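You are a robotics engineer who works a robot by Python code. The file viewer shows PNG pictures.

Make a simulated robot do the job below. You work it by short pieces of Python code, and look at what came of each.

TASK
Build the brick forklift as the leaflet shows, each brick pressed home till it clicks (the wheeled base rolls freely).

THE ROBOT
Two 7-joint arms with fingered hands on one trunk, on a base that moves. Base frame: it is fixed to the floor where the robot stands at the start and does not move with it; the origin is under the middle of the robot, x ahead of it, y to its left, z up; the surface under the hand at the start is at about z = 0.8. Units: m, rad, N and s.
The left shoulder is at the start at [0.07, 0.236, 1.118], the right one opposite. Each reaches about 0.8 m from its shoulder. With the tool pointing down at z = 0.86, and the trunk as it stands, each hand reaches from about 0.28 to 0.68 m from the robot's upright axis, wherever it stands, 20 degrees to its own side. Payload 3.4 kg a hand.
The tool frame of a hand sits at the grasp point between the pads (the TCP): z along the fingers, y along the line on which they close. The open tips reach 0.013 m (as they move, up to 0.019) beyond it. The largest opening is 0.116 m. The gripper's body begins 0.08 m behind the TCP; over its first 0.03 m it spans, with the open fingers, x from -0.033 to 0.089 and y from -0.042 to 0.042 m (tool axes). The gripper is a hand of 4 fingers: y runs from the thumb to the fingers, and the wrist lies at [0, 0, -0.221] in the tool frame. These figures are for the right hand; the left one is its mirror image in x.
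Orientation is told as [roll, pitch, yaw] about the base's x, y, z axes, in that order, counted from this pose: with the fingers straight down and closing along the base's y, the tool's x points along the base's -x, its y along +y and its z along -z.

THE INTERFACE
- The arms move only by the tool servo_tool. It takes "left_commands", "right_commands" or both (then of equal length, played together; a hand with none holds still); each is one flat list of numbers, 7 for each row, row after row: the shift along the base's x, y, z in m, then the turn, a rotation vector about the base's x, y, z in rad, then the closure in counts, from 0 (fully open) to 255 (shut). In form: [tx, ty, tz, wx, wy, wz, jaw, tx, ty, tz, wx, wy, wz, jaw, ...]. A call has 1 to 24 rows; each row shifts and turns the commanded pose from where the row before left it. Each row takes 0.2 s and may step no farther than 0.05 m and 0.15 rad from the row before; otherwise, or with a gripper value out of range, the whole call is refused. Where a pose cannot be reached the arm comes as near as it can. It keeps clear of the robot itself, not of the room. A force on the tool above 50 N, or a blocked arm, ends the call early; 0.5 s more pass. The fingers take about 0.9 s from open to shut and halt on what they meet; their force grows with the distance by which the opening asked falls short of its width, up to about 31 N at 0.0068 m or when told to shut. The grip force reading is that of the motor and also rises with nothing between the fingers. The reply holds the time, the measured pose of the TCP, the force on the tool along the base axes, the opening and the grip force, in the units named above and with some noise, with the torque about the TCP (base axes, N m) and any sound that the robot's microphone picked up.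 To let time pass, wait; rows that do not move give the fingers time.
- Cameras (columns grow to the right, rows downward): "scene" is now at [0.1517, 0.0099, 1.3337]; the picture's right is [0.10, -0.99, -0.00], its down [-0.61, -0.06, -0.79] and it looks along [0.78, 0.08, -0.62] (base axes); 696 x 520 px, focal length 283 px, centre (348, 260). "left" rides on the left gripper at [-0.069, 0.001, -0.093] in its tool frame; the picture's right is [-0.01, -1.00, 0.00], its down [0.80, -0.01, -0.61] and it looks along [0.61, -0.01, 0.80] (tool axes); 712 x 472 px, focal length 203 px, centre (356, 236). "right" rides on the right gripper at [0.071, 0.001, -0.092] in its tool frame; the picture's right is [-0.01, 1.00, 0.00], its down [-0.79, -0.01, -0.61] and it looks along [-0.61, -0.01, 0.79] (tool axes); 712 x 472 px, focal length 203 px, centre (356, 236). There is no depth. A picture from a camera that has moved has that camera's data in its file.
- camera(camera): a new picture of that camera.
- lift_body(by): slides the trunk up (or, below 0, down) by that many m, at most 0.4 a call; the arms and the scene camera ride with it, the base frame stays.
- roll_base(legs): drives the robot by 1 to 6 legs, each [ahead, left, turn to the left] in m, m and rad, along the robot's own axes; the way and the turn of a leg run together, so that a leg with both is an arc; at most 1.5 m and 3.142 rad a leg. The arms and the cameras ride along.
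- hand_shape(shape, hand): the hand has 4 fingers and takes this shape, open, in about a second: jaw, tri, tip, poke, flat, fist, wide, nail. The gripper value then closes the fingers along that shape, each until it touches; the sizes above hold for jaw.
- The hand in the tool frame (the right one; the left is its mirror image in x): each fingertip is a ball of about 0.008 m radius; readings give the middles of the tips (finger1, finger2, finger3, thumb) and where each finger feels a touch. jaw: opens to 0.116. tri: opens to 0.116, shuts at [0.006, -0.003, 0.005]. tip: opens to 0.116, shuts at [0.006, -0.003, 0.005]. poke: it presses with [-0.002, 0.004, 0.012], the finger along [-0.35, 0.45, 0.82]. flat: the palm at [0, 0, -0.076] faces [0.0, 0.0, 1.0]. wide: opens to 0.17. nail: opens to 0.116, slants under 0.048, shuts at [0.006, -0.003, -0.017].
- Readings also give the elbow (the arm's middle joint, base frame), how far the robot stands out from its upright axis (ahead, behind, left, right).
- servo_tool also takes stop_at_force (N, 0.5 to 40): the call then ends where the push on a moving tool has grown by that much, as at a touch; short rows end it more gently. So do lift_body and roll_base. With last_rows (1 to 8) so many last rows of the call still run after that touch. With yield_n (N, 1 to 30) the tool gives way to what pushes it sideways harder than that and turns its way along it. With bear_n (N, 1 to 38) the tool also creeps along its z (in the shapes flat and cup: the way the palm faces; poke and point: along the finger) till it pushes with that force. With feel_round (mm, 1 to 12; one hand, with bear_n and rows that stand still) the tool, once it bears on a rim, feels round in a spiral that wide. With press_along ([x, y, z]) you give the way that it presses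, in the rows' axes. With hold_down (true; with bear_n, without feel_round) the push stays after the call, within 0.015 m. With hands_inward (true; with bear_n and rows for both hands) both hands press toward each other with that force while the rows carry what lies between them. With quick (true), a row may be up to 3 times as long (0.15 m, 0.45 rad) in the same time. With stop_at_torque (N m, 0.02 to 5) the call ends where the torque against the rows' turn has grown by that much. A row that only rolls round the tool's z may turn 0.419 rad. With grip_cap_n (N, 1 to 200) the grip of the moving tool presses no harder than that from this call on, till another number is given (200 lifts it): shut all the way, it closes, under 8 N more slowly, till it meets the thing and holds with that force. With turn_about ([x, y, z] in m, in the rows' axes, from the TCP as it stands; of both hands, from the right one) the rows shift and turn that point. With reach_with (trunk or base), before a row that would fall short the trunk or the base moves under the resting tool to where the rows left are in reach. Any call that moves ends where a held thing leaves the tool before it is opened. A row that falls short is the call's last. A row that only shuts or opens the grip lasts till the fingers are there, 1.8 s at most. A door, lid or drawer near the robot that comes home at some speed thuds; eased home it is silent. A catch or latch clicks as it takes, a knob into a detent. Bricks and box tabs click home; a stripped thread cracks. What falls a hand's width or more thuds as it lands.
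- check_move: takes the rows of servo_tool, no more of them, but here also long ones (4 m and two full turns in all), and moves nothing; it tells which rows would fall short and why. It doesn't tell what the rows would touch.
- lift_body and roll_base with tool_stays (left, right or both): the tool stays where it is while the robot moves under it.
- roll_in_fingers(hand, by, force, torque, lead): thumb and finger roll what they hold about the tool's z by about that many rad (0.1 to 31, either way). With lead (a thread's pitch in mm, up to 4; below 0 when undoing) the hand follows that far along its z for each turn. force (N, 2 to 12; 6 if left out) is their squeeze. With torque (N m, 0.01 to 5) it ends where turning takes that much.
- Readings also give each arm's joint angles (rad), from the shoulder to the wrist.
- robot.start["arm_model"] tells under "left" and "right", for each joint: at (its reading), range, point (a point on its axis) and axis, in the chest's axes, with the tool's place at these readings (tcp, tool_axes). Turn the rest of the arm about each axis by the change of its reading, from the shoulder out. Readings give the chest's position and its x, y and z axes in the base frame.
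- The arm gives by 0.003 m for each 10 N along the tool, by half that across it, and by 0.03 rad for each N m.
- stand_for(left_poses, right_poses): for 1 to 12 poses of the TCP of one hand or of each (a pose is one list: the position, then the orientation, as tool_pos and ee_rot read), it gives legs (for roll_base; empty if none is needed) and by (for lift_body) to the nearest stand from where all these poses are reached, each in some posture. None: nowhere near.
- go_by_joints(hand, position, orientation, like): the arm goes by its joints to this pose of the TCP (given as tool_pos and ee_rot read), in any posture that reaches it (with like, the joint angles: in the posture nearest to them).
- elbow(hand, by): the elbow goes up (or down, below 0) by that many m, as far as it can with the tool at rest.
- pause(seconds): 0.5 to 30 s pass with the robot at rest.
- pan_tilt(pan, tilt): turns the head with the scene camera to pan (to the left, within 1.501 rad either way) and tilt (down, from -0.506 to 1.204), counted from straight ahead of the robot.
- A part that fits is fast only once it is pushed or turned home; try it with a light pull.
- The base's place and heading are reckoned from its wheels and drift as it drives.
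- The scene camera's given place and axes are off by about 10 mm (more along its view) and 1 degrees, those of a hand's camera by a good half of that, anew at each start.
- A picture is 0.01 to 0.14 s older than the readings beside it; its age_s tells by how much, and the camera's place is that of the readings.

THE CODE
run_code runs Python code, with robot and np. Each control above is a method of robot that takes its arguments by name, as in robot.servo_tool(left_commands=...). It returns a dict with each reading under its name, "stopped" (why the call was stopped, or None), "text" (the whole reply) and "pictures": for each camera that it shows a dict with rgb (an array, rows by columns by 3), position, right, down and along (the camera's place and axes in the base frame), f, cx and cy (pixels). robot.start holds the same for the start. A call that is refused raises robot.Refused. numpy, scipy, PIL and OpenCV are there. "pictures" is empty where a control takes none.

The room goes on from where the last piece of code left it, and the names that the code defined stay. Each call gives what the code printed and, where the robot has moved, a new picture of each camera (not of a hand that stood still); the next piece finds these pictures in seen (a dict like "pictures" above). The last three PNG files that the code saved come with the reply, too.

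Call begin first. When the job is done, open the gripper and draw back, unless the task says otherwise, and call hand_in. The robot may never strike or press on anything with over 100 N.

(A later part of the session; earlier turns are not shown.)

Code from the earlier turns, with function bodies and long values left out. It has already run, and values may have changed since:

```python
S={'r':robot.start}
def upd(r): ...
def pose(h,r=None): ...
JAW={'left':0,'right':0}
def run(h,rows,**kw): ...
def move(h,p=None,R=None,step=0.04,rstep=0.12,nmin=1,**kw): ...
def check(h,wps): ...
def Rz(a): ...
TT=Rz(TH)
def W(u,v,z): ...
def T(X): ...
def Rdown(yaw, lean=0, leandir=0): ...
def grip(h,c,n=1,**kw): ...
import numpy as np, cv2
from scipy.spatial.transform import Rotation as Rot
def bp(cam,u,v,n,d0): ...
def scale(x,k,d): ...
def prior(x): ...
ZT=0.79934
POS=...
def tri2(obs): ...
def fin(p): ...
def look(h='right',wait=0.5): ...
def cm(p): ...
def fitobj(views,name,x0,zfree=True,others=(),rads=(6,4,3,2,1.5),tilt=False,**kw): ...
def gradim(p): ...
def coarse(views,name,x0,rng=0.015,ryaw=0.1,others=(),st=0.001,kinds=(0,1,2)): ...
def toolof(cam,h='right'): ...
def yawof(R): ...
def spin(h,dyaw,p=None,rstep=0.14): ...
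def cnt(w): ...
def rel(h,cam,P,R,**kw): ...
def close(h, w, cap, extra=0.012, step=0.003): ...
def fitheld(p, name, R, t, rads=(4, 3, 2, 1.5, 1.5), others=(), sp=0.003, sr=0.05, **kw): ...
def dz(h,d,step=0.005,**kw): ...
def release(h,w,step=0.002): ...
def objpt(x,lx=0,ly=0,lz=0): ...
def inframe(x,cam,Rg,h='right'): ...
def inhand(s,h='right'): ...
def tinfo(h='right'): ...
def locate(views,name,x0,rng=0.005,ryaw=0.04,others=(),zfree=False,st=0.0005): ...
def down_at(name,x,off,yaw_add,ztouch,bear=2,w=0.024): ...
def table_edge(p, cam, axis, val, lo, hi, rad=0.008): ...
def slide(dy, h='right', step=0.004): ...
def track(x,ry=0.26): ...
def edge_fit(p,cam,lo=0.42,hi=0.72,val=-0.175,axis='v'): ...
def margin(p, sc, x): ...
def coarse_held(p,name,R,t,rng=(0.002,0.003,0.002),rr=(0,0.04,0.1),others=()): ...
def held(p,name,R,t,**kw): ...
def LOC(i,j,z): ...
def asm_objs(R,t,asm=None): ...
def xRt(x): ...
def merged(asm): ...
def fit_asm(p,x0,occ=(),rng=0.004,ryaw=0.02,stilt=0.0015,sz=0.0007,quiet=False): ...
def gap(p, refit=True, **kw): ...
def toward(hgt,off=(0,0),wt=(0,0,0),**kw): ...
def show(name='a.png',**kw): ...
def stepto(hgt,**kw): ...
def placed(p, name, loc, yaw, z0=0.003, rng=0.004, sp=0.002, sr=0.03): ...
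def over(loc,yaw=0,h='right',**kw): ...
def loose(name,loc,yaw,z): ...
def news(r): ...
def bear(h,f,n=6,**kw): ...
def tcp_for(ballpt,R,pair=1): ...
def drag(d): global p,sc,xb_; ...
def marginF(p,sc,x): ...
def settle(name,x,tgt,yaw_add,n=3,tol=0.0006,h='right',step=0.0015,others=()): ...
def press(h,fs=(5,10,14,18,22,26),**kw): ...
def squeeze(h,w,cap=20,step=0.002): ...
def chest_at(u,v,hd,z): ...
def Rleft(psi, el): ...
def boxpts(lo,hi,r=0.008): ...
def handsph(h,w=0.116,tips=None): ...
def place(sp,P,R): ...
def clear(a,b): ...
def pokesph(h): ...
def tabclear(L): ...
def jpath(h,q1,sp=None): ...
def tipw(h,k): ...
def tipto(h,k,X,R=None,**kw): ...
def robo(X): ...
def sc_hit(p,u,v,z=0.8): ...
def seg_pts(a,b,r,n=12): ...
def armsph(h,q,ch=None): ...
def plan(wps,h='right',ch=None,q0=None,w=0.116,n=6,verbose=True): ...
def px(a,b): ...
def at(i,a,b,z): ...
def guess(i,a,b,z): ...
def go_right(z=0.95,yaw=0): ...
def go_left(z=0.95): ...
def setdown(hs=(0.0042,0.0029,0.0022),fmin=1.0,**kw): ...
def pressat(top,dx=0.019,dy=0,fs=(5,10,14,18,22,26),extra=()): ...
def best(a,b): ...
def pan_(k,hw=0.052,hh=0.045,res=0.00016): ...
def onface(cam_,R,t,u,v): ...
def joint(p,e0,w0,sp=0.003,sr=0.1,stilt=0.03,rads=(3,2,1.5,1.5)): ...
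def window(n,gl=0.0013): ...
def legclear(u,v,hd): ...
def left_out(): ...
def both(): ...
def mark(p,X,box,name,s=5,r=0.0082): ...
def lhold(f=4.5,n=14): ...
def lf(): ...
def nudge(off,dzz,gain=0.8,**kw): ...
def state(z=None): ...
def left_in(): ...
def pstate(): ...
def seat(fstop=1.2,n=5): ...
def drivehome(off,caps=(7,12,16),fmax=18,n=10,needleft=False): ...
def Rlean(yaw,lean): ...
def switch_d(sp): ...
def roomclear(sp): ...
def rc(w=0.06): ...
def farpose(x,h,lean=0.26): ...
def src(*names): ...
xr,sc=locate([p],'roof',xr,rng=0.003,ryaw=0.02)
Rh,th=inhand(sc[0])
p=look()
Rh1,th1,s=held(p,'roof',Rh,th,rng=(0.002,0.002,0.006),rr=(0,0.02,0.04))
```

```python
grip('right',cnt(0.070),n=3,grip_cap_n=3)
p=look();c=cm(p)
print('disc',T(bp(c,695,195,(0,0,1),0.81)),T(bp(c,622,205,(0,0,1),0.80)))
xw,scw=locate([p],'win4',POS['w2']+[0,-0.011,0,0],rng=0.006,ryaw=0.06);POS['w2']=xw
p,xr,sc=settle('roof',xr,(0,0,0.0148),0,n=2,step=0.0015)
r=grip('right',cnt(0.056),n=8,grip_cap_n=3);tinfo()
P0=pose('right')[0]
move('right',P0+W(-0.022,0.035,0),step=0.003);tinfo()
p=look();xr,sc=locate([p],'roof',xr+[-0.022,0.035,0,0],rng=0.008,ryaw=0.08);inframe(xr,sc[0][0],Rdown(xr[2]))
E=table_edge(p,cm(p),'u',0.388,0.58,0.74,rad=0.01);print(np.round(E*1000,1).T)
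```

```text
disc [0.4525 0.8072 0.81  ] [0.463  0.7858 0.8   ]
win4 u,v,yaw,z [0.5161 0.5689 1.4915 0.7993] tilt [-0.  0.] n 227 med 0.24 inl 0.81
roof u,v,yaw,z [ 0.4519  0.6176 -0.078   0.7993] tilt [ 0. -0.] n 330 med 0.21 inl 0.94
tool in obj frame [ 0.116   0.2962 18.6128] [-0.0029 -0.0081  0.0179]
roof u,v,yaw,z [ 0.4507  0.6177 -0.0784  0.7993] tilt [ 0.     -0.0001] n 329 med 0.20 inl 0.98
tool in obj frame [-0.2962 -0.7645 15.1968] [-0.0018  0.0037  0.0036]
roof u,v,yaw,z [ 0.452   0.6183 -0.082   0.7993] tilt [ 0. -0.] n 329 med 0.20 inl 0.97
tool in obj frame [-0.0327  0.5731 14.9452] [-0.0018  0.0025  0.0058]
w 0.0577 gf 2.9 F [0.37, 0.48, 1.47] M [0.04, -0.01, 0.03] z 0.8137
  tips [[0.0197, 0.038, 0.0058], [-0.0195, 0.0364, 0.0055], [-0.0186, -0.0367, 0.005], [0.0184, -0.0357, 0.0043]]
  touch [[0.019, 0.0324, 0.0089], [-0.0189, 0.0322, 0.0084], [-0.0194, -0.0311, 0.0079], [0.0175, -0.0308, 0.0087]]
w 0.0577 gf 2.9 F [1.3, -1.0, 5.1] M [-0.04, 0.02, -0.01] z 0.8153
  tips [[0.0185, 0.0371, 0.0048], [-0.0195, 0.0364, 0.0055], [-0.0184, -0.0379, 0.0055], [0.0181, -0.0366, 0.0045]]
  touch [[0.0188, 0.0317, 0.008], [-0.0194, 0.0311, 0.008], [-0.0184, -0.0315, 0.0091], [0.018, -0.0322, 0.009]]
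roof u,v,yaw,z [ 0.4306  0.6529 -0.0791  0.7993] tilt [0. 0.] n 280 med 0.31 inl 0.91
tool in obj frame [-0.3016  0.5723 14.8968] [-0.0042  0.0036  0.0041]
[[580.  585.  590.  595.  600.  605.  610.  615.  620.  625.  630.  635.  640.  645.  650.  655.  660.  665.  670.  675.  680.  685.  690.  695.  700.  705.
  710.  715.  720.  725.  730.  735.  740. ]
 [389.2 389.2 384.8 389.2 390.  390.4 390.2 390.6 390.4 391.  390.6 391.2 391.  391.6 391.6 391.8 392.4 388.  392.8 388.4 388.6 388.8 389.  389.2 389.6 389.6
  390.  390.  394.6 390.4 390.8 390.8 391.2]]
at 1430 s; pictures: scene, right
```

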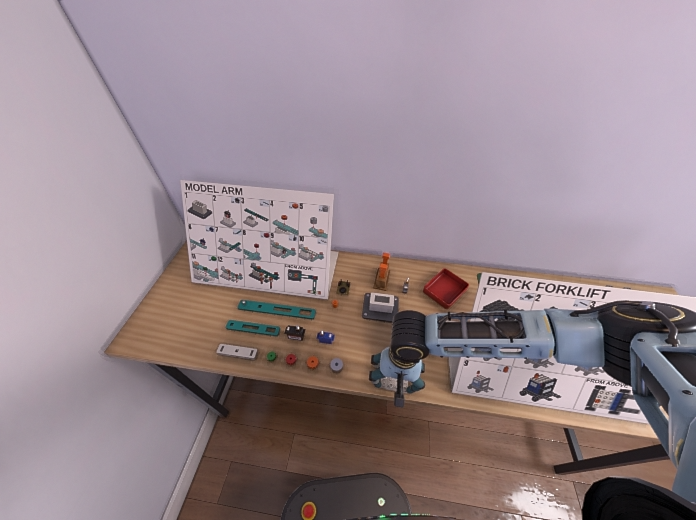

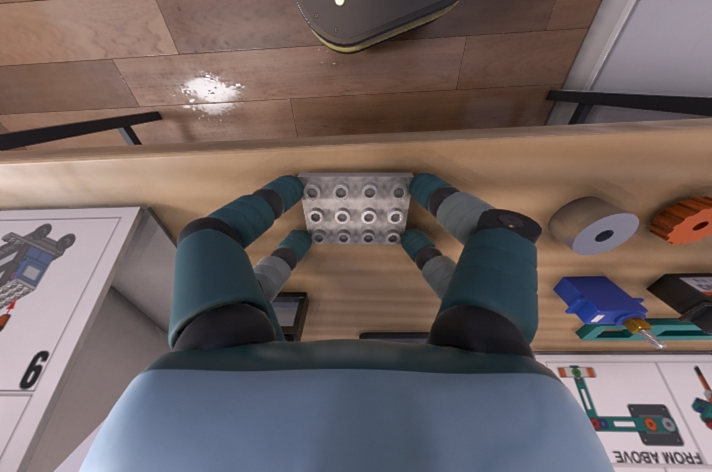

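```python
P0,Ra=pose('right');y0=yawof(Ra)
ytgt=-0.04-np.pi/2
wps=[(P0,Rdown(y0+(ytgt-y0)*s)) for s in (0.33,0.66,1)]
plan(wps,w=0.064)
pts=boxpts((-0.032,-0.008,0),(0.032,0.008,0.043));W2=place(pts,objpt(POS['w2']),TT@Rz(POS['w2'][2]))
print([round(clear(place(handsph('right',0.064),P,R),W2)[0],3) for P,R in wps])
for P_w,R_w in wps:
    move('right',P_w,R_w,rstep=0.07);tinfo()
p=look();xr,sc=locate([p],'roof',np.r_[xr[:2],ytgt,xr[3]],rng=0.006,ryaw=0.08);inframe(xr,sc[0][0],Rdown(xr[2]))
```

```text
[0.432 0.653 0.815] q [ 0.76  0.73 -1.49  1.85  0.86 -1.31  0.4 ] err 0.0000 margin 0.66 hand e1,e2,wall [ 60. 223. 307.] arm [ 84. 303. 319.]
[0.432 0.653 0.815] q [ 0.76  0.73 -1.48  1.85  0.85 -1.31  0.91] err 0.0000 margin 0.66 hand e1,e2,wall [ 66. 223. 302.] arm [ 84. 303. 319.]
[0.432 0.653 0.815] q [ 0.74  0.73 -1.46  1.85  0.85 -1.32  1.42] err 0.0000 margin 0.66 hand e1,e2,wall [ 70. 223. 302.] arm [ 84. 303. 319.]
[np.float64(0.076), np.float64(0.056), np.float64(0.034)]
w 0.0574 gf 2.4 F [0.3, -1.5, 3.8] M [-0.03, 0.04, 0.04] z 0.8153
  tips [[0.0185, 0.0371, 0.0048], [-0.0195, 0.0364, 0.0055], [-0.0192, -0.0365, 0.0046], [0.0181, -0.0366, 0.0045]]
  touch [[0.019, 0.0315, 0.0089], [-0.0188, 0.0312, 0.0092], [-0.0193, -0.0318, 0.009], [0.0184, -0.0318, 0.009]]
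w 0.0573 gf 3.0 F [0.6, -0.2, 4.5] M [0.03, 0.03, 0.04] z 0.8144
  tips [[0.0185, 0.0371, 0.0048], [-0.0195, 0.0364, 0.0055], [-0.0192, -0.0365, 0.0046], [0.0182, -0.0362, 0.0042]]
  touch [[0.0192, 0.0319, 0.0092], [-0.0192, 0.0319, 0.0092], [-0.0187, -0.0305, 0.0087], [0.0179, -0.0318, 0.01]]
w 0.0571 gf 3.4 F [-0.3, -0.6, 3.2] M [0.07, 0.01, 0.06] z 0.8148
  tips [[0.0185, 0.0371, 0.0048], [-0.0195, 0.0364, 0.0055], [-0.0192, -0.0365, 0.0046], [0.0182, -0.0362, 0.0042]]
  touch [[0.018, 0.0324, 0.0094], [-0.0194, 0.0321, 0.009], [-0.0178, -0.0309, 0.0086], [0.0186, -0.0321, 0.0086]]
roof u,v,yaw,z [ 0.4302  0.653  -1.5963  0.7993] tilt [0. 0.] n 282 med 0.22 inl 0.95
tool in obj frame [-0.2598 -0.0426 15.9489] [-0.0038 -0.006  -0.0212]
at 1437 s; pictures: scene, right
```

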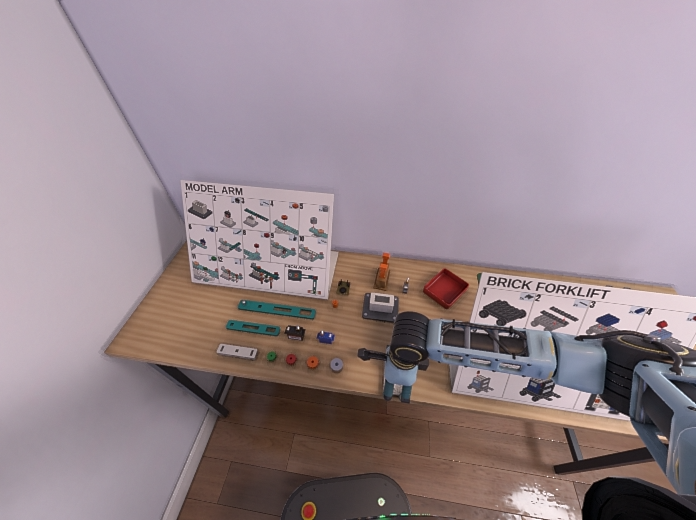

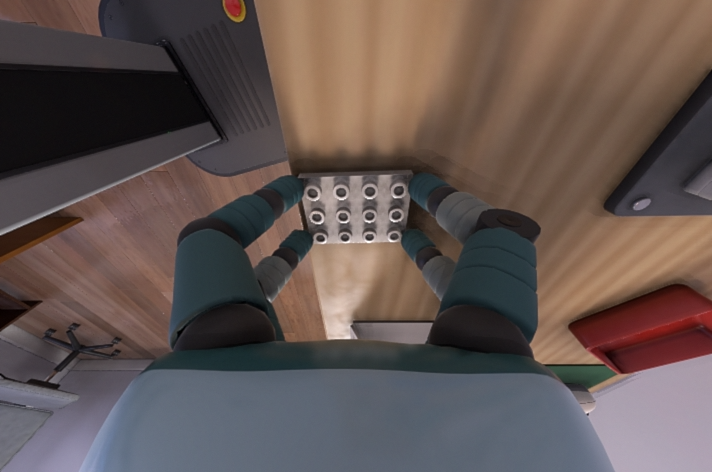

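```python
E=table_edge(p,cm(p),'u',0.390,0.56,0.74,rad=0.008);print(np.round(E*1000,1).T);ce=np.polyfit(E[:,0]-xr[1],E[:,1],1);print('edge',ce,'margin',xr[0]-ce[1])
grip('right',cnt(0.072),n=3,grip_cap_n=3);dz('right',0.022,step=0.005)
spin('right',np.pi/2);grip('right',cnt(0.056),n=3)
p=look();xr,sc=locate([p],'roof',xr,rng=0.005,ryaw=0.04)
p,xr,sc=settle('roof',xr,(0,0,0.022),np.pi/2,n=1,step=0.004)
p,xr,sc=settle('roof',xr,(0,0,0.0150),np.pi/2,n=2,step=0.0015)
r=grip('right',cnt(0.040),n=8,grip_cap_n=3);tinfo()
p=look();xr,sc=locate([p],'roof',xr,rng=0.003,ryaw=0.04);inframe(xr,sc[0][0],Rdown(xr[2]+np.pi/2))
E=table_edge(p,cm(p),'u',0.390,0.58,0.73,rad=0.008);print(np.round(E*1000,1).T)
```

```text
[[560.  565.  570.  575.  580.  585.  590.  595.  645.  680.  685.  690.  695.  700.  705.  710.  715.  720.  725.  730.  735. ]
 [389.2 390.  390.  390.  390.2 391.  391.2 392.6 393.4 394.6 394.8 394.6 395.  395.4 395.6 395.8 396.  396.2 396.4 396.6 396.8]]
edge [0.04   0.3935] margin 0.0366538725807255
roof u,v,yaw,z [ 0.4292  0.6533 -1.6007  0.7992] tilt [0. 0.] n 309 med 0.18 inl 0.98
roof u,v,yaw,z [ 0.4292  0.6533 -1.6005  0.7992] tilt [0. 0.] n 309 med 0.18 inl 0.98
tool in obj frame [-0.2699 -0.4789 37.5415] [ 0.0028 -0.0013 -0.0264]
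roof u,v,yaw,z [ 0.4303  0.6526 -1.6015  0.7992] tilt [ 0. -0.] n 316 med 0.21 inl 0.95
tool in obj frame [-0.0469 -0.8791 20.9172] [ 0.0014 -0.0013  0.0069]
roof u,v,yaw,z [ 0.4304  0.6527 -1.6001  0.7992] tilt [ 0. -0.] n 316 med 0.23 inl 0.95
tool in obj frame [-0.0006 -0.88   21.0441] [ 0.0013 -0.0014  0.0053]
roof u,v,yaw,z [ 0.4307  0.6536 -1.5988  0.7992] tilt [ 0. -0.] n 315 med 0.19 inl 0.97
tool in obj frame [-0.3594  0.7382 15.5713] [-0.001   0.0008 -0.0039]
roof u,v,yaw,z [ 0.4305  0.654  -1.5984  0.7992] tilt [0. 0.] n 314 med 0.21 inl 0.97
tool in obj frame [ 0.0126 -0.0039 15.1691] [-0.0007  0.0029  0.0048]
w 0.0432 gf 3.3 F [0.09, 0.08, 1.05] M [-0.07, 0.02, 0.04] z 0.814
  tips [[0.0188, 0.03, 0.004], [-0.02, 0.0291, 0.0042], [-0.019, -0.0293, 0.0043], [0.0178, -0.0289, 0.0033]]
  touch [[0.0191, 0.0247, 0.0079], [-0.0192, 0.0246, 0.0088], [-0.0194, -0.0244, 0.0077], [0.0183, -0.0232, 0.0084]]
roof u,v,yaw,z [ 0.4306  0.654  -1.6034  0.7992] tilt [-0.  0.] n 269 med 0.18 inl 0.93
tool in obj frame [-0.1099 -0.2929 15.6352] [-0.0007  0.0031  0.0098]
[[580.  585.  590.  595.  600.  605.  610.  615.  620.  625.  630.  635.  640.  645.  650.  655.  660.  665.  670.  675.  680.  685.  690.  695.  700.  705.
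  710.  715.  720.  725.  730. ]
 [389.2 389.4 389.6 389.4 389.6 389.8 390.  390.4 391.  391.2 391.4 391.6 391.6 391.6 387.6 392.  388.  388.2 393.2 393.4 388.8 389.2 389.4 389.6 389.6 389.8
  390.  390.4 395.4 395.6 391. ]]
at 1453 s; pictures: scene, right
```

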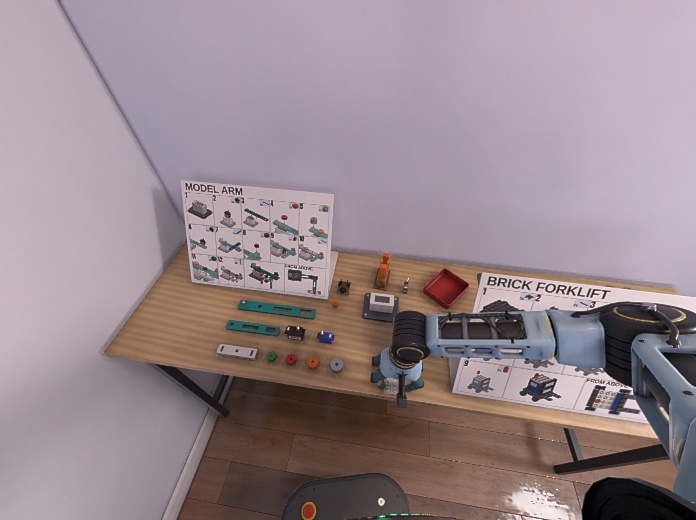

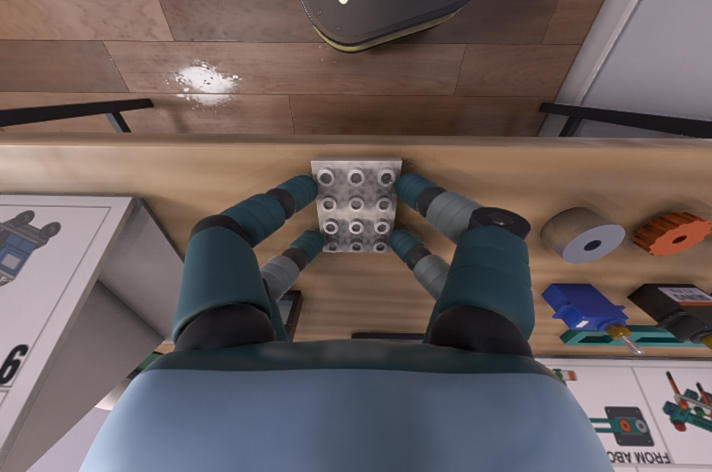

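```python
def edge_margin(p,xr):
    E=table_edge(p,cm(p),'u',0.3925,xr[1]-0.07,xr[1]+0.07,rad=0.0035);E=E[np.abs(E[:,0]-xr[1])>0.028];e=E[:,1]-0.04*(E[:,0]-xr[1]);return xr[0]-np.median(e),np.percentile(e,[25,50,75])
for d in (0.014,0.009):
    move('right',pose('right')[0]+W(-d,0,0),step=0.002)
    p=look();xr,sc=locate([p],'roof',xr+[-d,0,0,0],rng=0.004,ryaw=0.04);print(edge_margin(p,xr));tinfo()
grip('right',cnt(0.056),n=3,grip_cap_n=3);dz('right',0.008,step=0.002)
p=look();xr,sc=locate([p],'roof',xr,rng=0.004,ryaw=0.04);print(edge_margin(p,xr))
HP=np.array([0.0187,0,0.0051]);yh=xr[2]+np.pi/2
Xh=objpt(xr,0,-0.025,0.0032);print(T(Xh))
def hp(X,lean): R=Rdown(yh,lean,yh);return X-R@HP,R
wps=[hp(Xh+[0,0,0.012],0.30),hp(Xh,0.30),hp(Xh+W(0.008,0,0.024),0.0),hp(Xh+W(0.008,0,0.024),-0.44)]
plan(wps,w=0.05);print(check('right',wps)['text'][:200])
```

```text
roof u,v,yaw,z [ 0.4165  0.6533 -1.6036  0.7992] tilt [0.     0.0001] n 265 med 0.29 inl 0.86
(np.float64(0.0247010699117145), array([0.391 , 0.3918, 0.392 ]))
w 0.0431 gf 3.1 F [1.06, -1.06, 3.38] M [-0.04, 0.0, 0.01] z 0.8146
  tips [[0.0189, 0.0291, 0.004], [-0.02, 0.0291, 0.0042], [-0.019, -0.0293, 0.0043], [0.0178, -0.0289, 0.0033]]
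  touch [[0.0191, 0.0247, 0.0083], [-0.0192, 0.024, 0.0072], [-0.0191, -0.024, 0.0083], [0.0178, -0.0249, 0.0083]]
roof u,v,yaw,z [ 0.4083  0.653  -1.6033  0.7992] tilt [ 0. -0.] n 265 med 0.22 inl 0.97
(np.float64(0.01591483788395387), array([0.3924, 0.3924, 0.3924]))
w 0.0426 gf 3.0 F [0.92, -0.56, 1.82] M [-0.01, -0.01, -0.01] z 0.8155
  tips [[0.0189, 0.0291, 0.004], [-0.02, 0.0291, 0.0042], [-0.019, -0.0293, 0.0043], [0.0178, -0.0289, 0.0033]]
  touch [[0.0196, 0.0247, 0.0092], [-0.0188, 0.0239, 0.0082], [-0.0191, -0.0237, 0.0087], [0.0182, -0.0239, 0.0089]]
roof u,v,yaw,z [ 0.407   0.6523 -1.602   0.7992] tilt [ 0. -0.] n 318 med 0.19 inl 0.92
(np.float64(0.01659990332094713), array([0.3904, 0.3904, 0.3904]))
[0.382  0.6531 0.8024]
[0.398 0.653 0.825] q [ 0.43  0.76 -1.37  2.1   0.27 -1.45  0.02] err 0.0000 margin 0.41 hand e1,e2,wall [ 68. 253. 340.] arm [109. 333. 356.]
[0.398 0.653 0.813] q [ 0.36  0.74 -1.32  2.06  0.23 -1.43 -0.02] err 0.0000 margin 0.42 hand e1,e2,wall [ 71. 266. 373.] arm [148. 371. 418.]
[0.409 0.653 0.831] q [ 0.78  0.78 -1.52  1.97  0.84 -1.34 -0.07] err 0.0000 margin 0.46 hand e1,e2,wall [ 67. 252. 332.] arm [103. 327. 342.]
[0.409 0.653 0.823] q [ 0.9   0.65 -1.56  1.57  1.44 -1.36 -0.45] err 0.0000 margin 0.59 hand e1,e2,wall [ 65. 237. 254.] arm [ 39. 251. 248.]
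every row is in reach
right fingertips at the last pose, as now bent (base frame): [[0.525, 0.594, 0.826], [0.559, 0.586, 0.81], [0.541, 0.516, 0.81], [0.509, 0.524, 0.826]]
every row is in reach
right fingertips at the last pose, as now bent (base frame): [[0.525, 0.594, 0.826], [0.559, 0.586, 0.81], [0.541, 0.516, 0.81], [0.509, 0.524, 0.826]]
at 1460 s; pictures: scene, right
```

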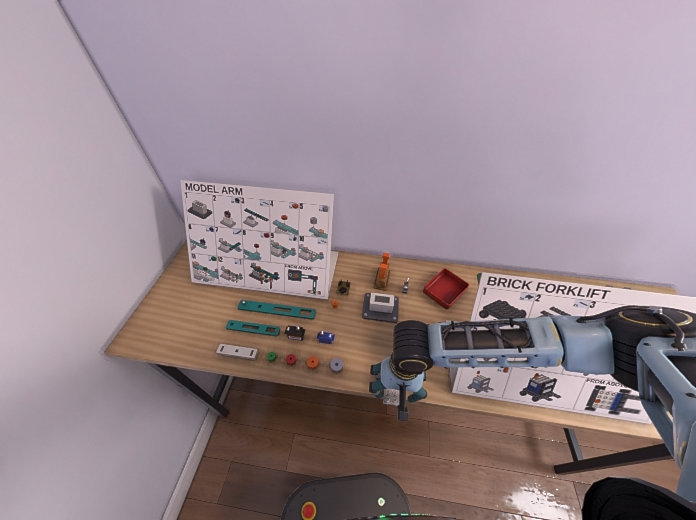

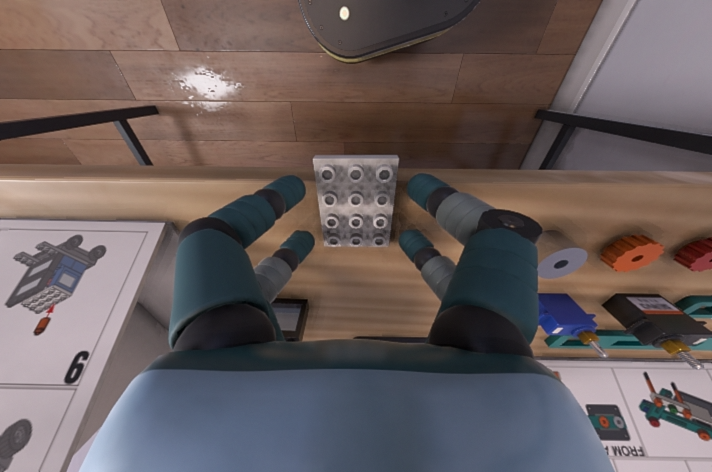

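```python
def hinge_err(p,xr):
    tp,tR=toolof(cm(p));return (TT@Rz(yh)).T@(tp+tR@HP-objpt(xr,0,-0.025,0.0032))
rel('right',cm(p),*hp(Xh+[0,0,0.012],0.30),step=0.005,rstep=0.06)
for hh in (0.005,0.0,0.0,0.0):
    p=look();xr,sc=locate([p],'roof',xr,rng=0.004,ryaw=0.02);yh=xr[2]+np.pi/2;e=hinge_err(p,xr);print('hinge err',np.round(e*1000,2),S['r']['right_mean force'])
    if np.abs(e).max()<0.0006: break
    rel('right',cm(p),*hp(objpt(xr,0,-0.025,0.0032+hh),0.30),step=0.0015,stop_at_force=2)
p=look();xr,sc=locate([p],'roof',xr,rng=0.003,ryaw=0.02);print('hinge err',np.round(hinge_err(p,xr)*1000,2));tinfo()
```

```text
roof u,v,yaw,z [ 0.4088  0.6512 -1.6023  0.7992] tilt [-0. -0.] n 302 med 0.21 inl 0.93
hinge err [-0.93 -0.08 12.08] [0.05, -0.17, -0.33]
roof u,v,yaw,z [ 0.4085  0.653  -1.6028  0.7992] tilt [0. 0.] n 304 med 0.21 inl 0.90
hinge err [0.62 1.07 4.89] [0.32, -0.07, 0.02]
  ! stopped in row 3 (right hand): the force on the tool changed by as much as was asked; the commanded pose now lies on the row's line, as far along as the tool got []
roof u,v,yaw,z [ 0.4085  0.6526 -1.6     0.7992] tilt [0. 0.] n 300 med 0.20 inl 0.87
hinge err [1.31 0.15 2.4 ] [-0.32, 0.03, 0.1]
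roof u,v,yaw,z [ 0.4078  0.6531 -1.6026  0.7992] tilt [0. 0.] n 301 med 0.20 inl 0.89
hinge err [-0.63 -0.45  1.8 ] [-0.23, -0.43, 0.46]
roof u,v,yaw,z [ 0.408   0.653  -1.6005  0.7992] tilt [ 0. -0.] n 295 med 0.20 inl 0.93
hinge err [-0.08  0.56 -0.36]
w 0.0557 gf 0.0 F [-0.87, -0.31, 0.27] M [0.01, 0.0, -0.03] z 0.8123
  tips [[0.0199, 0.0356, 0.004], [-0.0191, 0.0358, 0.0039], [-0.0184, -0.0367, 0.0054], [0.0184, -0.0356, 0.0051]]
  touch [None, None, None, [0.0134, -0.0363, 0.0109]]
at 1469 s; pictures: scene, right
```

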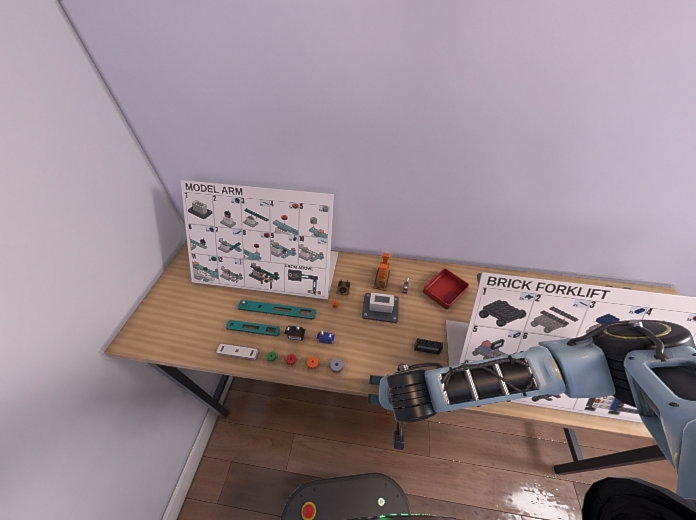

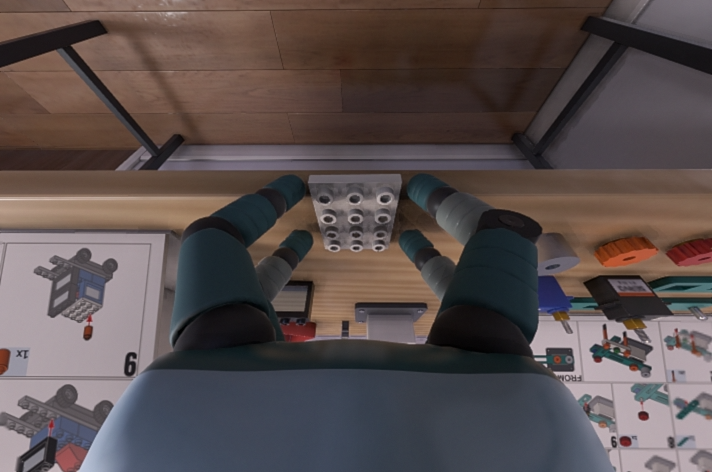

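```python
run('right',[list(W(-0.0005,0,0))+[0,0,0,JAW['right']]]*2+[[0,0,0,0,0,0,JAW['right']]]*2);tinfo()
squeeze('right',0.050,cap=3)
r=grip('right',cnt(0.0455),n=6,grip_cap_n=3);tinfo()
p=look();xr,sc=locate([p],'roof',xr,rng=0.003,ryaw=0.02);print('hinge err',np.round(hinge_err(p,xr)*1000,2));tinfo()
```

```text
w 0.0568 gf 0.0 F [0.05, 0.11, 0.45] M [-0.03, -0.01, 0.0] z 0.8112
  tips [[0.0199, 0.0356, 0.004], [-0.0191, 0.0358, 0.0039], [-0.0184, -0.0367, 0.0054], [0.0187, -0.0374, 0.0049]]
  touch None
w 0.0501 gf 0.1 F [-0.15, 0.14, -0.04] M [0.01, -0.02, -0.01] z 0.8111
  tips [[0.0186, 0.0331, 0.003], [-0.0189, 0.0326, 0.0041], [-0.0191, -0.0333, 0.0047], [0.0196, -0.0342, 0.0053]]
  touch None
w 0.0467 gf 0.0 F [0.05, -0.03, 0.06] M [0.0, 0.02, -0.01] z 0.8111
  tips [[0.0189, 0.0314, 0.0037], [-0.0193, 0.0307, 0.0046], [-0.0191, -0.0303, 0.0042], [0.0188, -0.0308, 0.0039]]
  touch [[0.02, 0.0245, 0.0036], None, None, [0.0192, -0.0239, 0.0041]]
roof u,v,yaw,z [ 0.4086  0.654  -1.5993  0.7992] tilt [-0. -0.] n 258 med 0.29 inl 0.87
hinge err [-2.1   0.12  0.32]
w 0.0468 gf 0.0 F [0.24, -0.21, -0.43] M [0.01, 0.0, 0.0] z 0.8111
  tips [[0.019, 0.0305, 0.0049], [-0.0193, 0.0307, 0.0046], [-0.0191, -0.0303, 0.0042], [0.0188, -0.0308, 0.0039]]
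  touch [[0.0191, 0.0236, 0.0045], None, None, [0.0189, -0.0237, 0.0037]]
at 1474 s; pictures: scene, right
```

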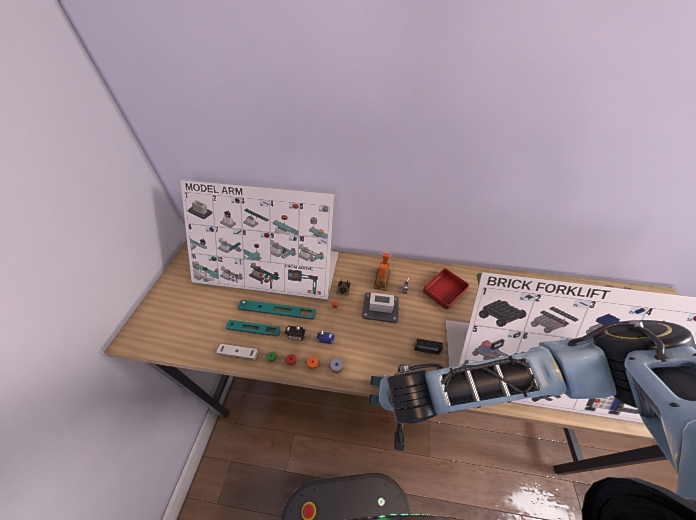

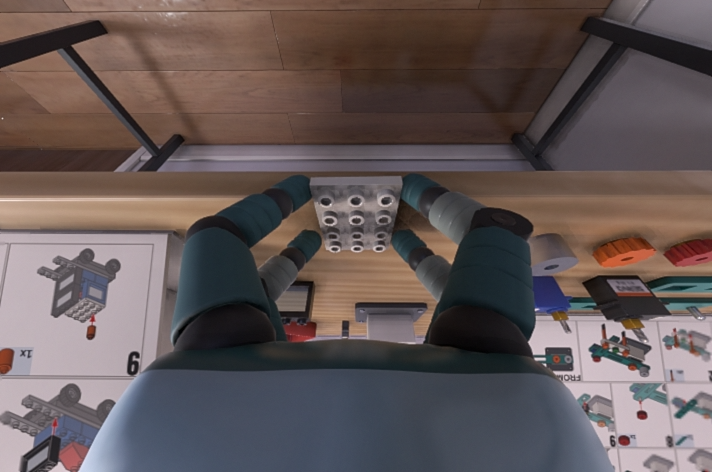

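```python
grip('right',cnt(0.052),n=3,grip_cap_n=3)
run('right',[list(W(0.0002,0,-0.0005))+[0,0,0,JAW['right']]]*2+[[0,0,0,0,0,0,JAW['right']]]*2);tinfo()
p=look();xr,sc=locate([p],'roof',xr,rng=0.003,ryaw=0.02);print('hinge err',np.round(hinge_err(p,xr)*1000,2))
r=grip('right',cnt(0.042),n=8,grip_cap_n=3);tinfo()
p=look();xr,sc=locate([p],'roof',xr,rng=0.003,ryaw=0.02);print('hinge err',np.round(hinge_err(p,xr)*1000,2));tinfo()
```

```text
w 0.0518 gf 0.0 F [0.21, -0.14, -0.22] M [0.0, -0.05, -0.01] z 0.8108
  tips [[0.0186, 0.0343, 0.0051], [-0.0189, 0.0333, 0.0044], [-0.0188, -0.0334, 0.0042], [0.0183, -0.0345, 0.0053]]
  touch None
roof u,v,yaw,z [ 0.4079  0.6526 -1.5988  0.7992] tilt [ 0. -0.] n 297 med 0.19 inl 0.93
hinge err [-0.84  1.05 -1.49]
w 0.0432 gf 2.9 F [-0.01, 0.06, 0.22] M [0.02, -0.01, -0.01] z 0.811
  tips [[0.0187, 0.0293, 0.0037], [-0.019, 0.0271, 0.0041], [-0.0193, -0.0273, 0.0045], [0.019, -0.0303, 0.004]]
  touch [[0.0192, 0.0237, 0.0041], [-0.0171, 0.0211, 0.0071], [-0.0171, -0.0217, 0.0073], [0.0193, -0.0236, 0.0038]]
roof u,v,yaw,z [ 0.4084  0.6533 -1.6051  0.7992] tilt [-0.  0.] n 230 med 0.22 inl 0.89
hinge err [-1.34  0.18 -1.33]
w 0.0432 gf 2.8 F [-0.31, 0.02, 0.41] M [0.01, -0.02, 0.01] z 0.811
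  tips [[0.0187, 0.0293, 0.0037], [-0.019, 0.0271, 0.0041], [-0.0193, -0.0273, 0.0045], [0.019, -0.0303, 0.004]]
  touch [[0.0189, 0.0246, 0.0037], [-0.0167, 0.0208, 0.0068], [-0.0163, -0.0221, 0.008], [0.0183, -0.0239, 0.004]]
at 1479 s; pictures: scene, right
```

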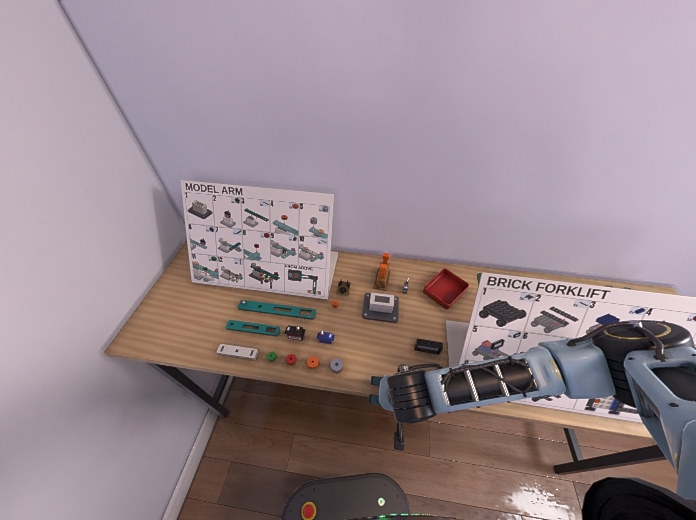

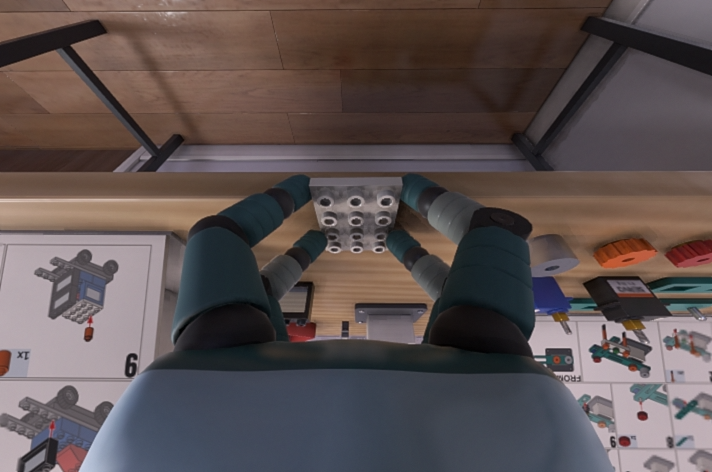

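```python
def tips_mean(n=4):
    A=[];g_=[];w_=[]
    for k in range(n):
        r=upd(robot.pause(seconds=0.5));A.append(r['right_fingertips']);g_.append(r['right_finger_force']);w_.append(r['right_gripper_width'])
    A=np.mean(A,0)*1000;print('near half %.1f far half %.1f'%((A[0,1]-A[3,1])/2,(A[1,1]-A[2,1])/2),'z',np.round(A[:,2],1),'gf',np.round(g_,1),'w %.4f'%np.mean(w_),r.get('right_touch'))
for wv,cap in ((0.0445,8),(0.0435,8)):
    grip('right',cnt(0.052),n=4,grip_cap_n=3);grip('right',cnt(wv),n=8,grip_cap_n=cap);print(wv,cap);tips_mean(3)
p=look();xr,sc=locate([p],'roof',xr,rng=0.003,ryaw=0.02);print('hinge err',np.round(hinge_err(p,xr)*1000,2))
```

```text
0.0445 8
near half 30.9 far half 28.5 z [4.4 3.8 4.6 5.6] gf [0.1 0.8 0.4] w 0.0434 [[0.0199, 0.0236, 0.0049], None, None, [0.0197, -0.0242, 0.0043]]
0.0435 8
near half 30.1 far half 27.9 z [4.8 4.7 4.  3.4] gf [2.3 3.3 1.6] w 0.0441 [[0.0191, 0.0237, 0.0046], [-0.0172, 0.0236, 0.0099], [-0.0172, -0.024, 0.0103], [0.0179, -0.0236, 0.0054]]
roof u,v,yaw,z [ 0.4091  0.653  -1.5962  0.7992] tilt [ 0. -0.] n 232 med 0.20 inl 0.95
hinge err [-0.7   0.3  -1.79]
at 1491 s; pictures: scene
```

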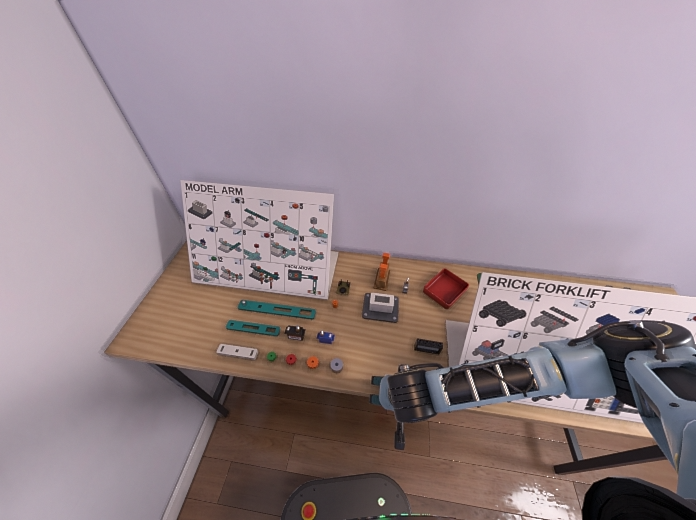

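```python
Rh,th=inhand(sc[0]);Rh0_,th0_=Rh.copy(),th.copy()
Xi=objpt(xr,0,0.0319,0);ax=TT@Rz(yh)@np.array([0,1,0.])   # inner bottom edge, rotation axis (+ raises outer end)
def turn_about(X,ang,n):
    P,R=pose('right');rows=[];Pp=P
    for k in range(1,n+1):
        Pk=X+Rot.from_rotvec(ax*ang*k/n).as_matrix()@(P-X);rows.append(list(Pk-Pp)+list(ax*ang/n)+[JAW['right']]);Pp=Pk
    return run('right',rows+[[0,0,0,0,0,0,JAW['right']]]*2)
def plate_state(**kw):
    global Rh,th,p,s
    p=look();Rh,th,s=fitheld(p,'roof',Rh,th,rads=(4,3,2,1.5,1.5),**kw);r=S['r'];tp,tR=toolof(cm(p))
    c=[Rh.T@(np.array([x_,0,0.0045])-th)*1000 for x_ in (0.019,-0.019)]
    Rw=tR@Rh;ends=[(tp+tR@(th+Rh@[0,y_,0]))[2]-ZT for y_ in (-0.0319,0.0319)]
    print('   near in plate',np.round(c[0],1),'far',np.round(c[1],1),'ends z',np.round(np.array(ends)*1000,1),'F',np.round(T(r['right_mean force']),1),'gf',r['right_finger_force'],'w',r['right_gripper_width'],r.get('right_touch'))
    return c,ends
c,ends=plate_state()
for ang in (0.12,0.16,0.16):
    turn_about(Xi,ang,4);c,ends=plate_state()
    if c[0][2]>5.2: break
```

```text
held roof t [-5.4801 -0.1284 14.0498] rot vs guess [ 0.0001 -0.0021 -0.0015] sd [0.2775 0.1034 0.3706 7.822  5.2357 4.1566] n 243 med 0.22 inl 0.92
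   near in plate [ -0.4 -26.2   2. ] far [-0.  10.2 13.1] ends z [-0.3 -0.1] F [-0.1 -0.   1.1] gf 3.0 w 0.0443 [[0.0184, 0.0243, 0.0057], [-0.0172, 0.023, 0.009], [-0.0166, -0.0231, 0.0092], [0.0182, -0.0236, 0.0053]]
held roof t [-5.4628  0.0887 14.3632] rot vs guess [-0.0026 -0.0062  0.0079] sd [0.2771 0.1012 0.3677 7.8731 5.3471 4.0983] n 239 med 0.22 inl 0.92
   near in plate [  0.  -26.3   2.5] far [ 0.1 10.2 13.3] ends z [ 6.5 -0.4] F [-0.1 -0.2  0.5] gf 0.6 w 0.0437 [[0.0184, 0.0243, 0.0052], None, None, [0.0192, -0.0249, 0.0047]]
held roof t [-5.4085  0.2106 14.3676] rot vs guess [-0.0013  0.0006 -0.0017] sd [0.2643 0.0926 0.3475 7.4158 5.3211 3.9276] n 247 med 0.22 inl 0.91
   near in plate [  0.1 -26.2   2.5] far [ 0.2 10.2 13.3] ends z [16.7 -0.1] F [ 0.1  0.  -0.1] gf 0.2 w 0.0435 [[0.0193, 0.0243, 0.0057], None, None, [0.0191, -0.0236, 0.0044]]
held roof t [-5.3121  0.2068 14.4619] rot vs guess [-0.0026  0.0086  0.0001] sd [0.2656 0.09   0.352  7.3144 5.1437 3.8416] n 247 med 0.20 inl 0.87
   near in plate [  0.1 -26.2   2.4] far [ 0.2 10.2 13.5] ends z [26.8 -0.4] F [ 0.5 -0.1 -0.2] gf 0.2 w 0.0435 [[0.0188, 0.0236, 0.0046], None, None, [0.0189, -0.025, 0.004]]
at 1497 s; pictures: scene, right
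```

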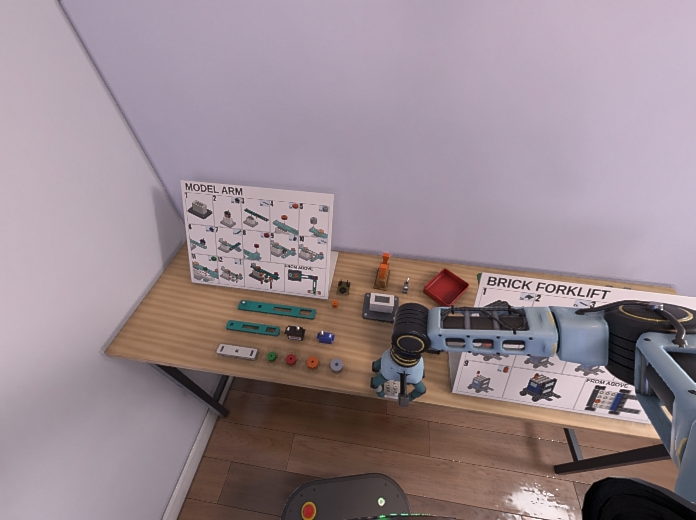

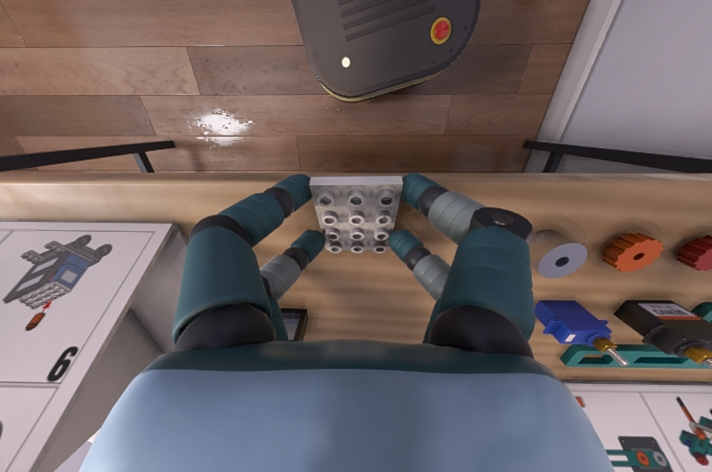

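```python
def swing(ang):
    global Rh,th
    P,R=pose('right');Hn=np.array([0.019,0,0.0047]);turn_about(P+R@Hn,ang,2)
    Q=Rot.from_rotvec(-(R.T@ax)*ang).as_matrix();Rh,th=Q@Rh,Hn+Q@(th-Hn)
    return plate_state()
for k in range(8):
    c,ends=swing(0.04)
    if c[0][2]>4.8 or c[1][2]<3.8 or S['r']['right_mean force'][2]>8: break
```

```text
held roof t [-5.3158  0.0642 13.8302] rot vs guess [ 0.0101  0.005  -0.0025] sd [0.2624 0.0932 0.3504 7.5325 5.4046 3.846 ] n 250 med 0.21 inl 0.88
   near in plate [ -0.  -25.9   2.7] far [ 0.2 10.8 12.6] ends z [26.6 -0.8] F [-0.4  0.1  0.4] gf 1.0 w 0.0435 [[0.0192, 0.0241, 0.005], [-0.0176, 0.0241, 0.0102], None, [0.0187, -0.0234, 0.0053]]
held roof t [-5.6339 -0.0662 13.1936] rot vs guess [-0.008  -0.0041  0.0057] sd [0.2626 0.0947 0.3521 7.6388 5.3937 3.7846] n 241 med 0.18 inl 0.88
   near in plate [ -0.1 -25.9   3.1] far [-0.1 11.2 11.4] ends z [25.9 -0.8] F [ 0.9 -0.2  2.5] gf 1.2 w 0.0431 [[0.0196, 0.0244, 0.0054], [-0.0183, 0.0242, 0.0084], [-0.018, -0.0235, 0.0087], [0.0191, -0.0239, 0.0047]]
held roof t [-5.9377  0.108  12.7381] rot vs guess [ 0.0008 -0.017  -0.0042] sd [0.2643 0.0901 0.3471 7.6492 6.0618 3.6049] n 252 med 0.20 inl 0.88
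   near in plate [ -0.  -25.9   4.1] far [ 0.1 11.6 10.2] ends z [24.9 -1.1] F [0.9 0.3 1.8] gf 1.5 w 0.0436 [[0.0195, 0.0241, 0.0054], [-0.0181, 0.0239, 0.0074], [-0.0178, -0.023, 0.0066], [0.0188, -0.0247, 0.0053]]
held roof t [-6.1582 -0.2925 11.8981] rot vs guess [ 0.0035 -0.0178  0.0036] sd [0.2515 0.0869 0.3333 7.68   5.7755 3.3977] n 258 med 0.19 inl 0.91
   near in plate [ -0.3 -25.8   4.8] far [-0.3 12.   8.7] ends z [24.2 -0.9] F [ 0.2 -0.5  2.1] gf 4.0 w 0.044 [[0.0193, 0.0238, 0.0042], [-0.0175, 0.0245, 0.0067], [-0.0189, -0.0242, 0.0059], [0.0188, -0.024, 0.0032]]
held roof t [-6.0817  0.1107 11.0398] rot vs guess [-0.0037  0.0078 -0.0075] sd [0.2482 0.0883 0.3219 8.0331 6.3961 3.4429] n 256 med 0.21 inl 0.93
   near in plate [ -0.1 -25.5   4.7] far [ 0.2 12.4  7.4] ends z [24.5 -0.6] F [-0.3  0.9  1.5] gf 2.8 w 0.0437 [[0.0187, 0.0242, 0.0045], [-0.0183, 0.024, 0.005], [-0.0188, -0.0231, 0.0053], [0.0186, -0.0235, 0.0036]]
held roof t [-6.3905  0.007  10.0429] rot vs guess [ 0.003  -0.0107 -0.0004] sd [0.2478 0.0898 0.3191 8.3001 6.5637 3.5647] n 258 med 0.19 inl 0.90
   near in plate [ -0.2 -25.5   5. ] far [ 0.1 12.5  5.8] ends z [24.4 -0.3] F [0.7 0.6 1.8] gf 4.6 w 0.0444 [[0.0183, 0.0242, 0.0047], [-0.018, 0.0237, 0.0035], [-0.0184, -0.0231, 0.0052], [0.019, -0.0239, 0.0041]]
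at 1509 s; pictures: scene, right
```

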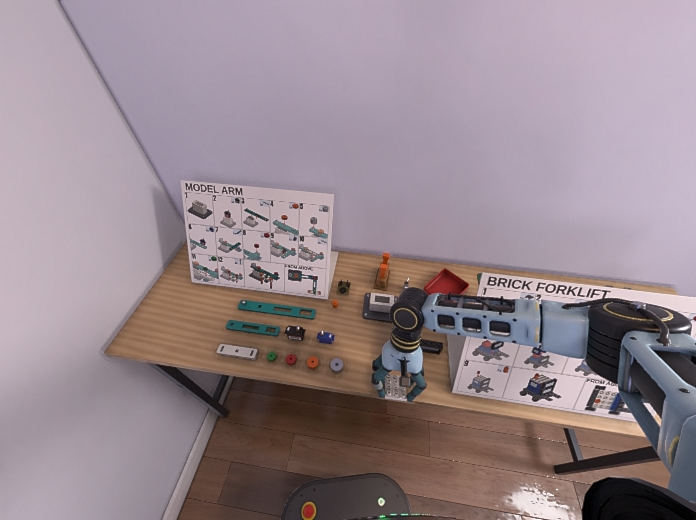

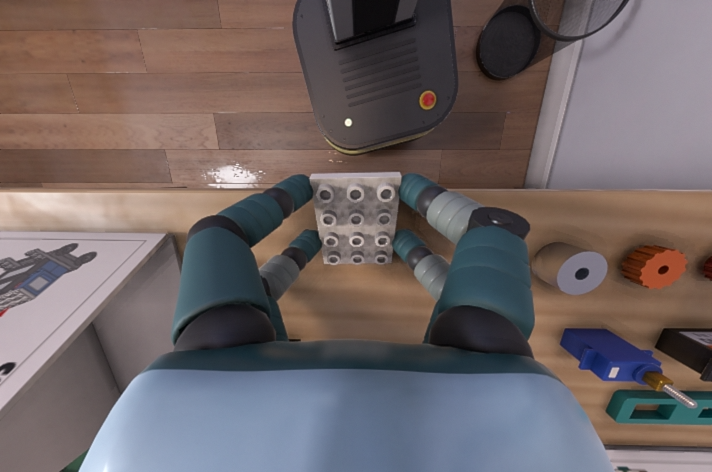

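```python
for k in range(2):
    c,ends=swing(0.035)
    if c[0][2]>5.4 or c[1][2]<3.2: break
rc(0.05)
```

```text
held roof t [-6.5039  0.0415  9.268 ] rot vs guess [ 0.0004 -0.0039 -0.003 ] sd [0.2319 0.0903 0.3048 8.395  6.3806 3.448 ] n 262 med 0.20 inl 0.94
   near in plate [ -0.3 -25.4   5.2] far [ 0.2 12.6  4.5] ends z [23.  -1.3] F [0.3 0.5 2.6] gf 5.0 w 0.0449 [[0.0195, 0.0243, 0.0048], [-0.0199, 0.0264, 0.0073], [-0.0193, -0.0246, 0.0062], [0.0188, -0.0241, 0.004]]
held roof t [-6.7144 -0.0645  9.3343] rot vs guess [-0.0044  0.0088  0.0035] sd [0.2258 0.0882 0.2975 8.2605 6.1989 3.5171] n 264 med 0.17 inl 0.93
   near in plate [ -0.3 -25.5   6. ] far [ 0.  12.5  4.3] ends z [24.9 -0.1] F [1.2 0.2 5.6] gf 2.2 w 0.0435 [[0.019, 0.0239, 0.0049], [-0.0201, 0.0258, 0.0076], [-0.0195, -0.0261, 0.0076], [0.0198, -0.0233, 0.0052]]
hand e1 0.065 e2 0.237 wall 0.252 | arm e1 0.039 e2 0.251 wall 0.248 switch 0.550 [0.934, 0.651, -1.6, 1.562, 1.471, -1.34, -0.447] elbow [0.39  0.398 1.154]
at 1513 s; pictures: scene, right
```

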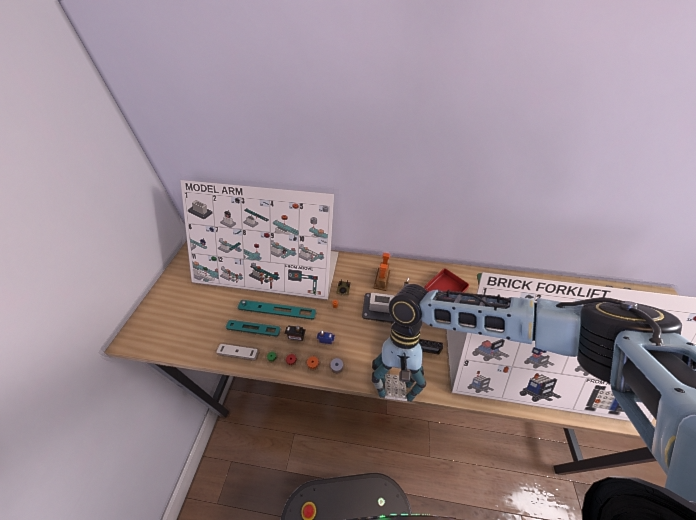

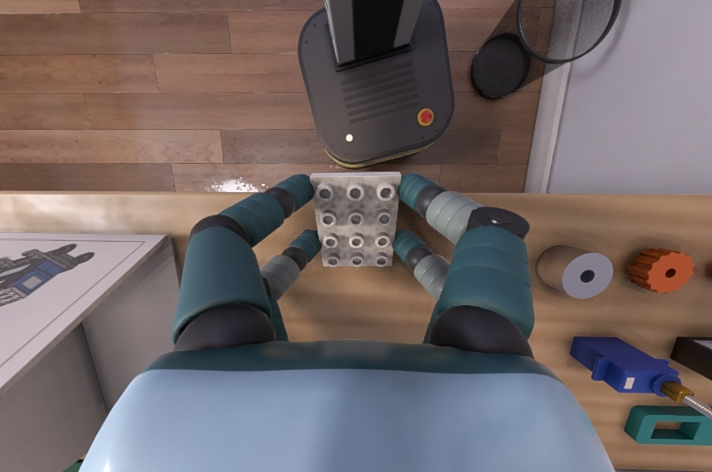

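```python
dz('right',0.004,step=0.001);c,ends=plate_state()
upd(robot.pause(seconds=2));c,ends=plate_state();print(T(pose('right')[0]))
```

```text
held roof t [-6.6141 -0.0761  9.5068] rot vs guess [0.0031 0.0326 0.0035] sd [0.2341 0.0869 0.3052 8.0064 6.2478 3.375 ] n 261 med 0.17 inl 0.92
   near in plate [ -0.2 -25.6   5.3] far [-0.  12.4  4.9] ends z [27.9  0.7] F [ 0.3  0.6 -0.4] gf 2.3 w 0.0444 [[0.0187, 0.0236, 0.0037], [-0.0187, 0.0245, 0.0048], [-0.0195, -0.024, 0.0048], [0.0187, -0.0236, 0.0047]]
held roof t [-6.6267 -0.2047  9.5461] rot vs guess [ 0.0029 -0.009   0.002 ] sd [0.2319 0.0877 0.3033 8.1316 6.2241 3.4699] n 259 med 0.19 inl 0.92
   near in plate [ -0.3 -25.5   5.6] far [-0.2 12.5  4.8] ends z [27.6  1. ] F [-0.  -0.4  0.1] gf 4.2 w 0.044 [[0.0183, 0.0241, 0.0038], [-0.0189, 0.0236, 0.0055], [-0.0186, -0.0238, 0.0041], [0.0188, -0.0241, 0.004]]
[0.4106 0.6534 0.8249]
at 1517 s; pictures: scene
```

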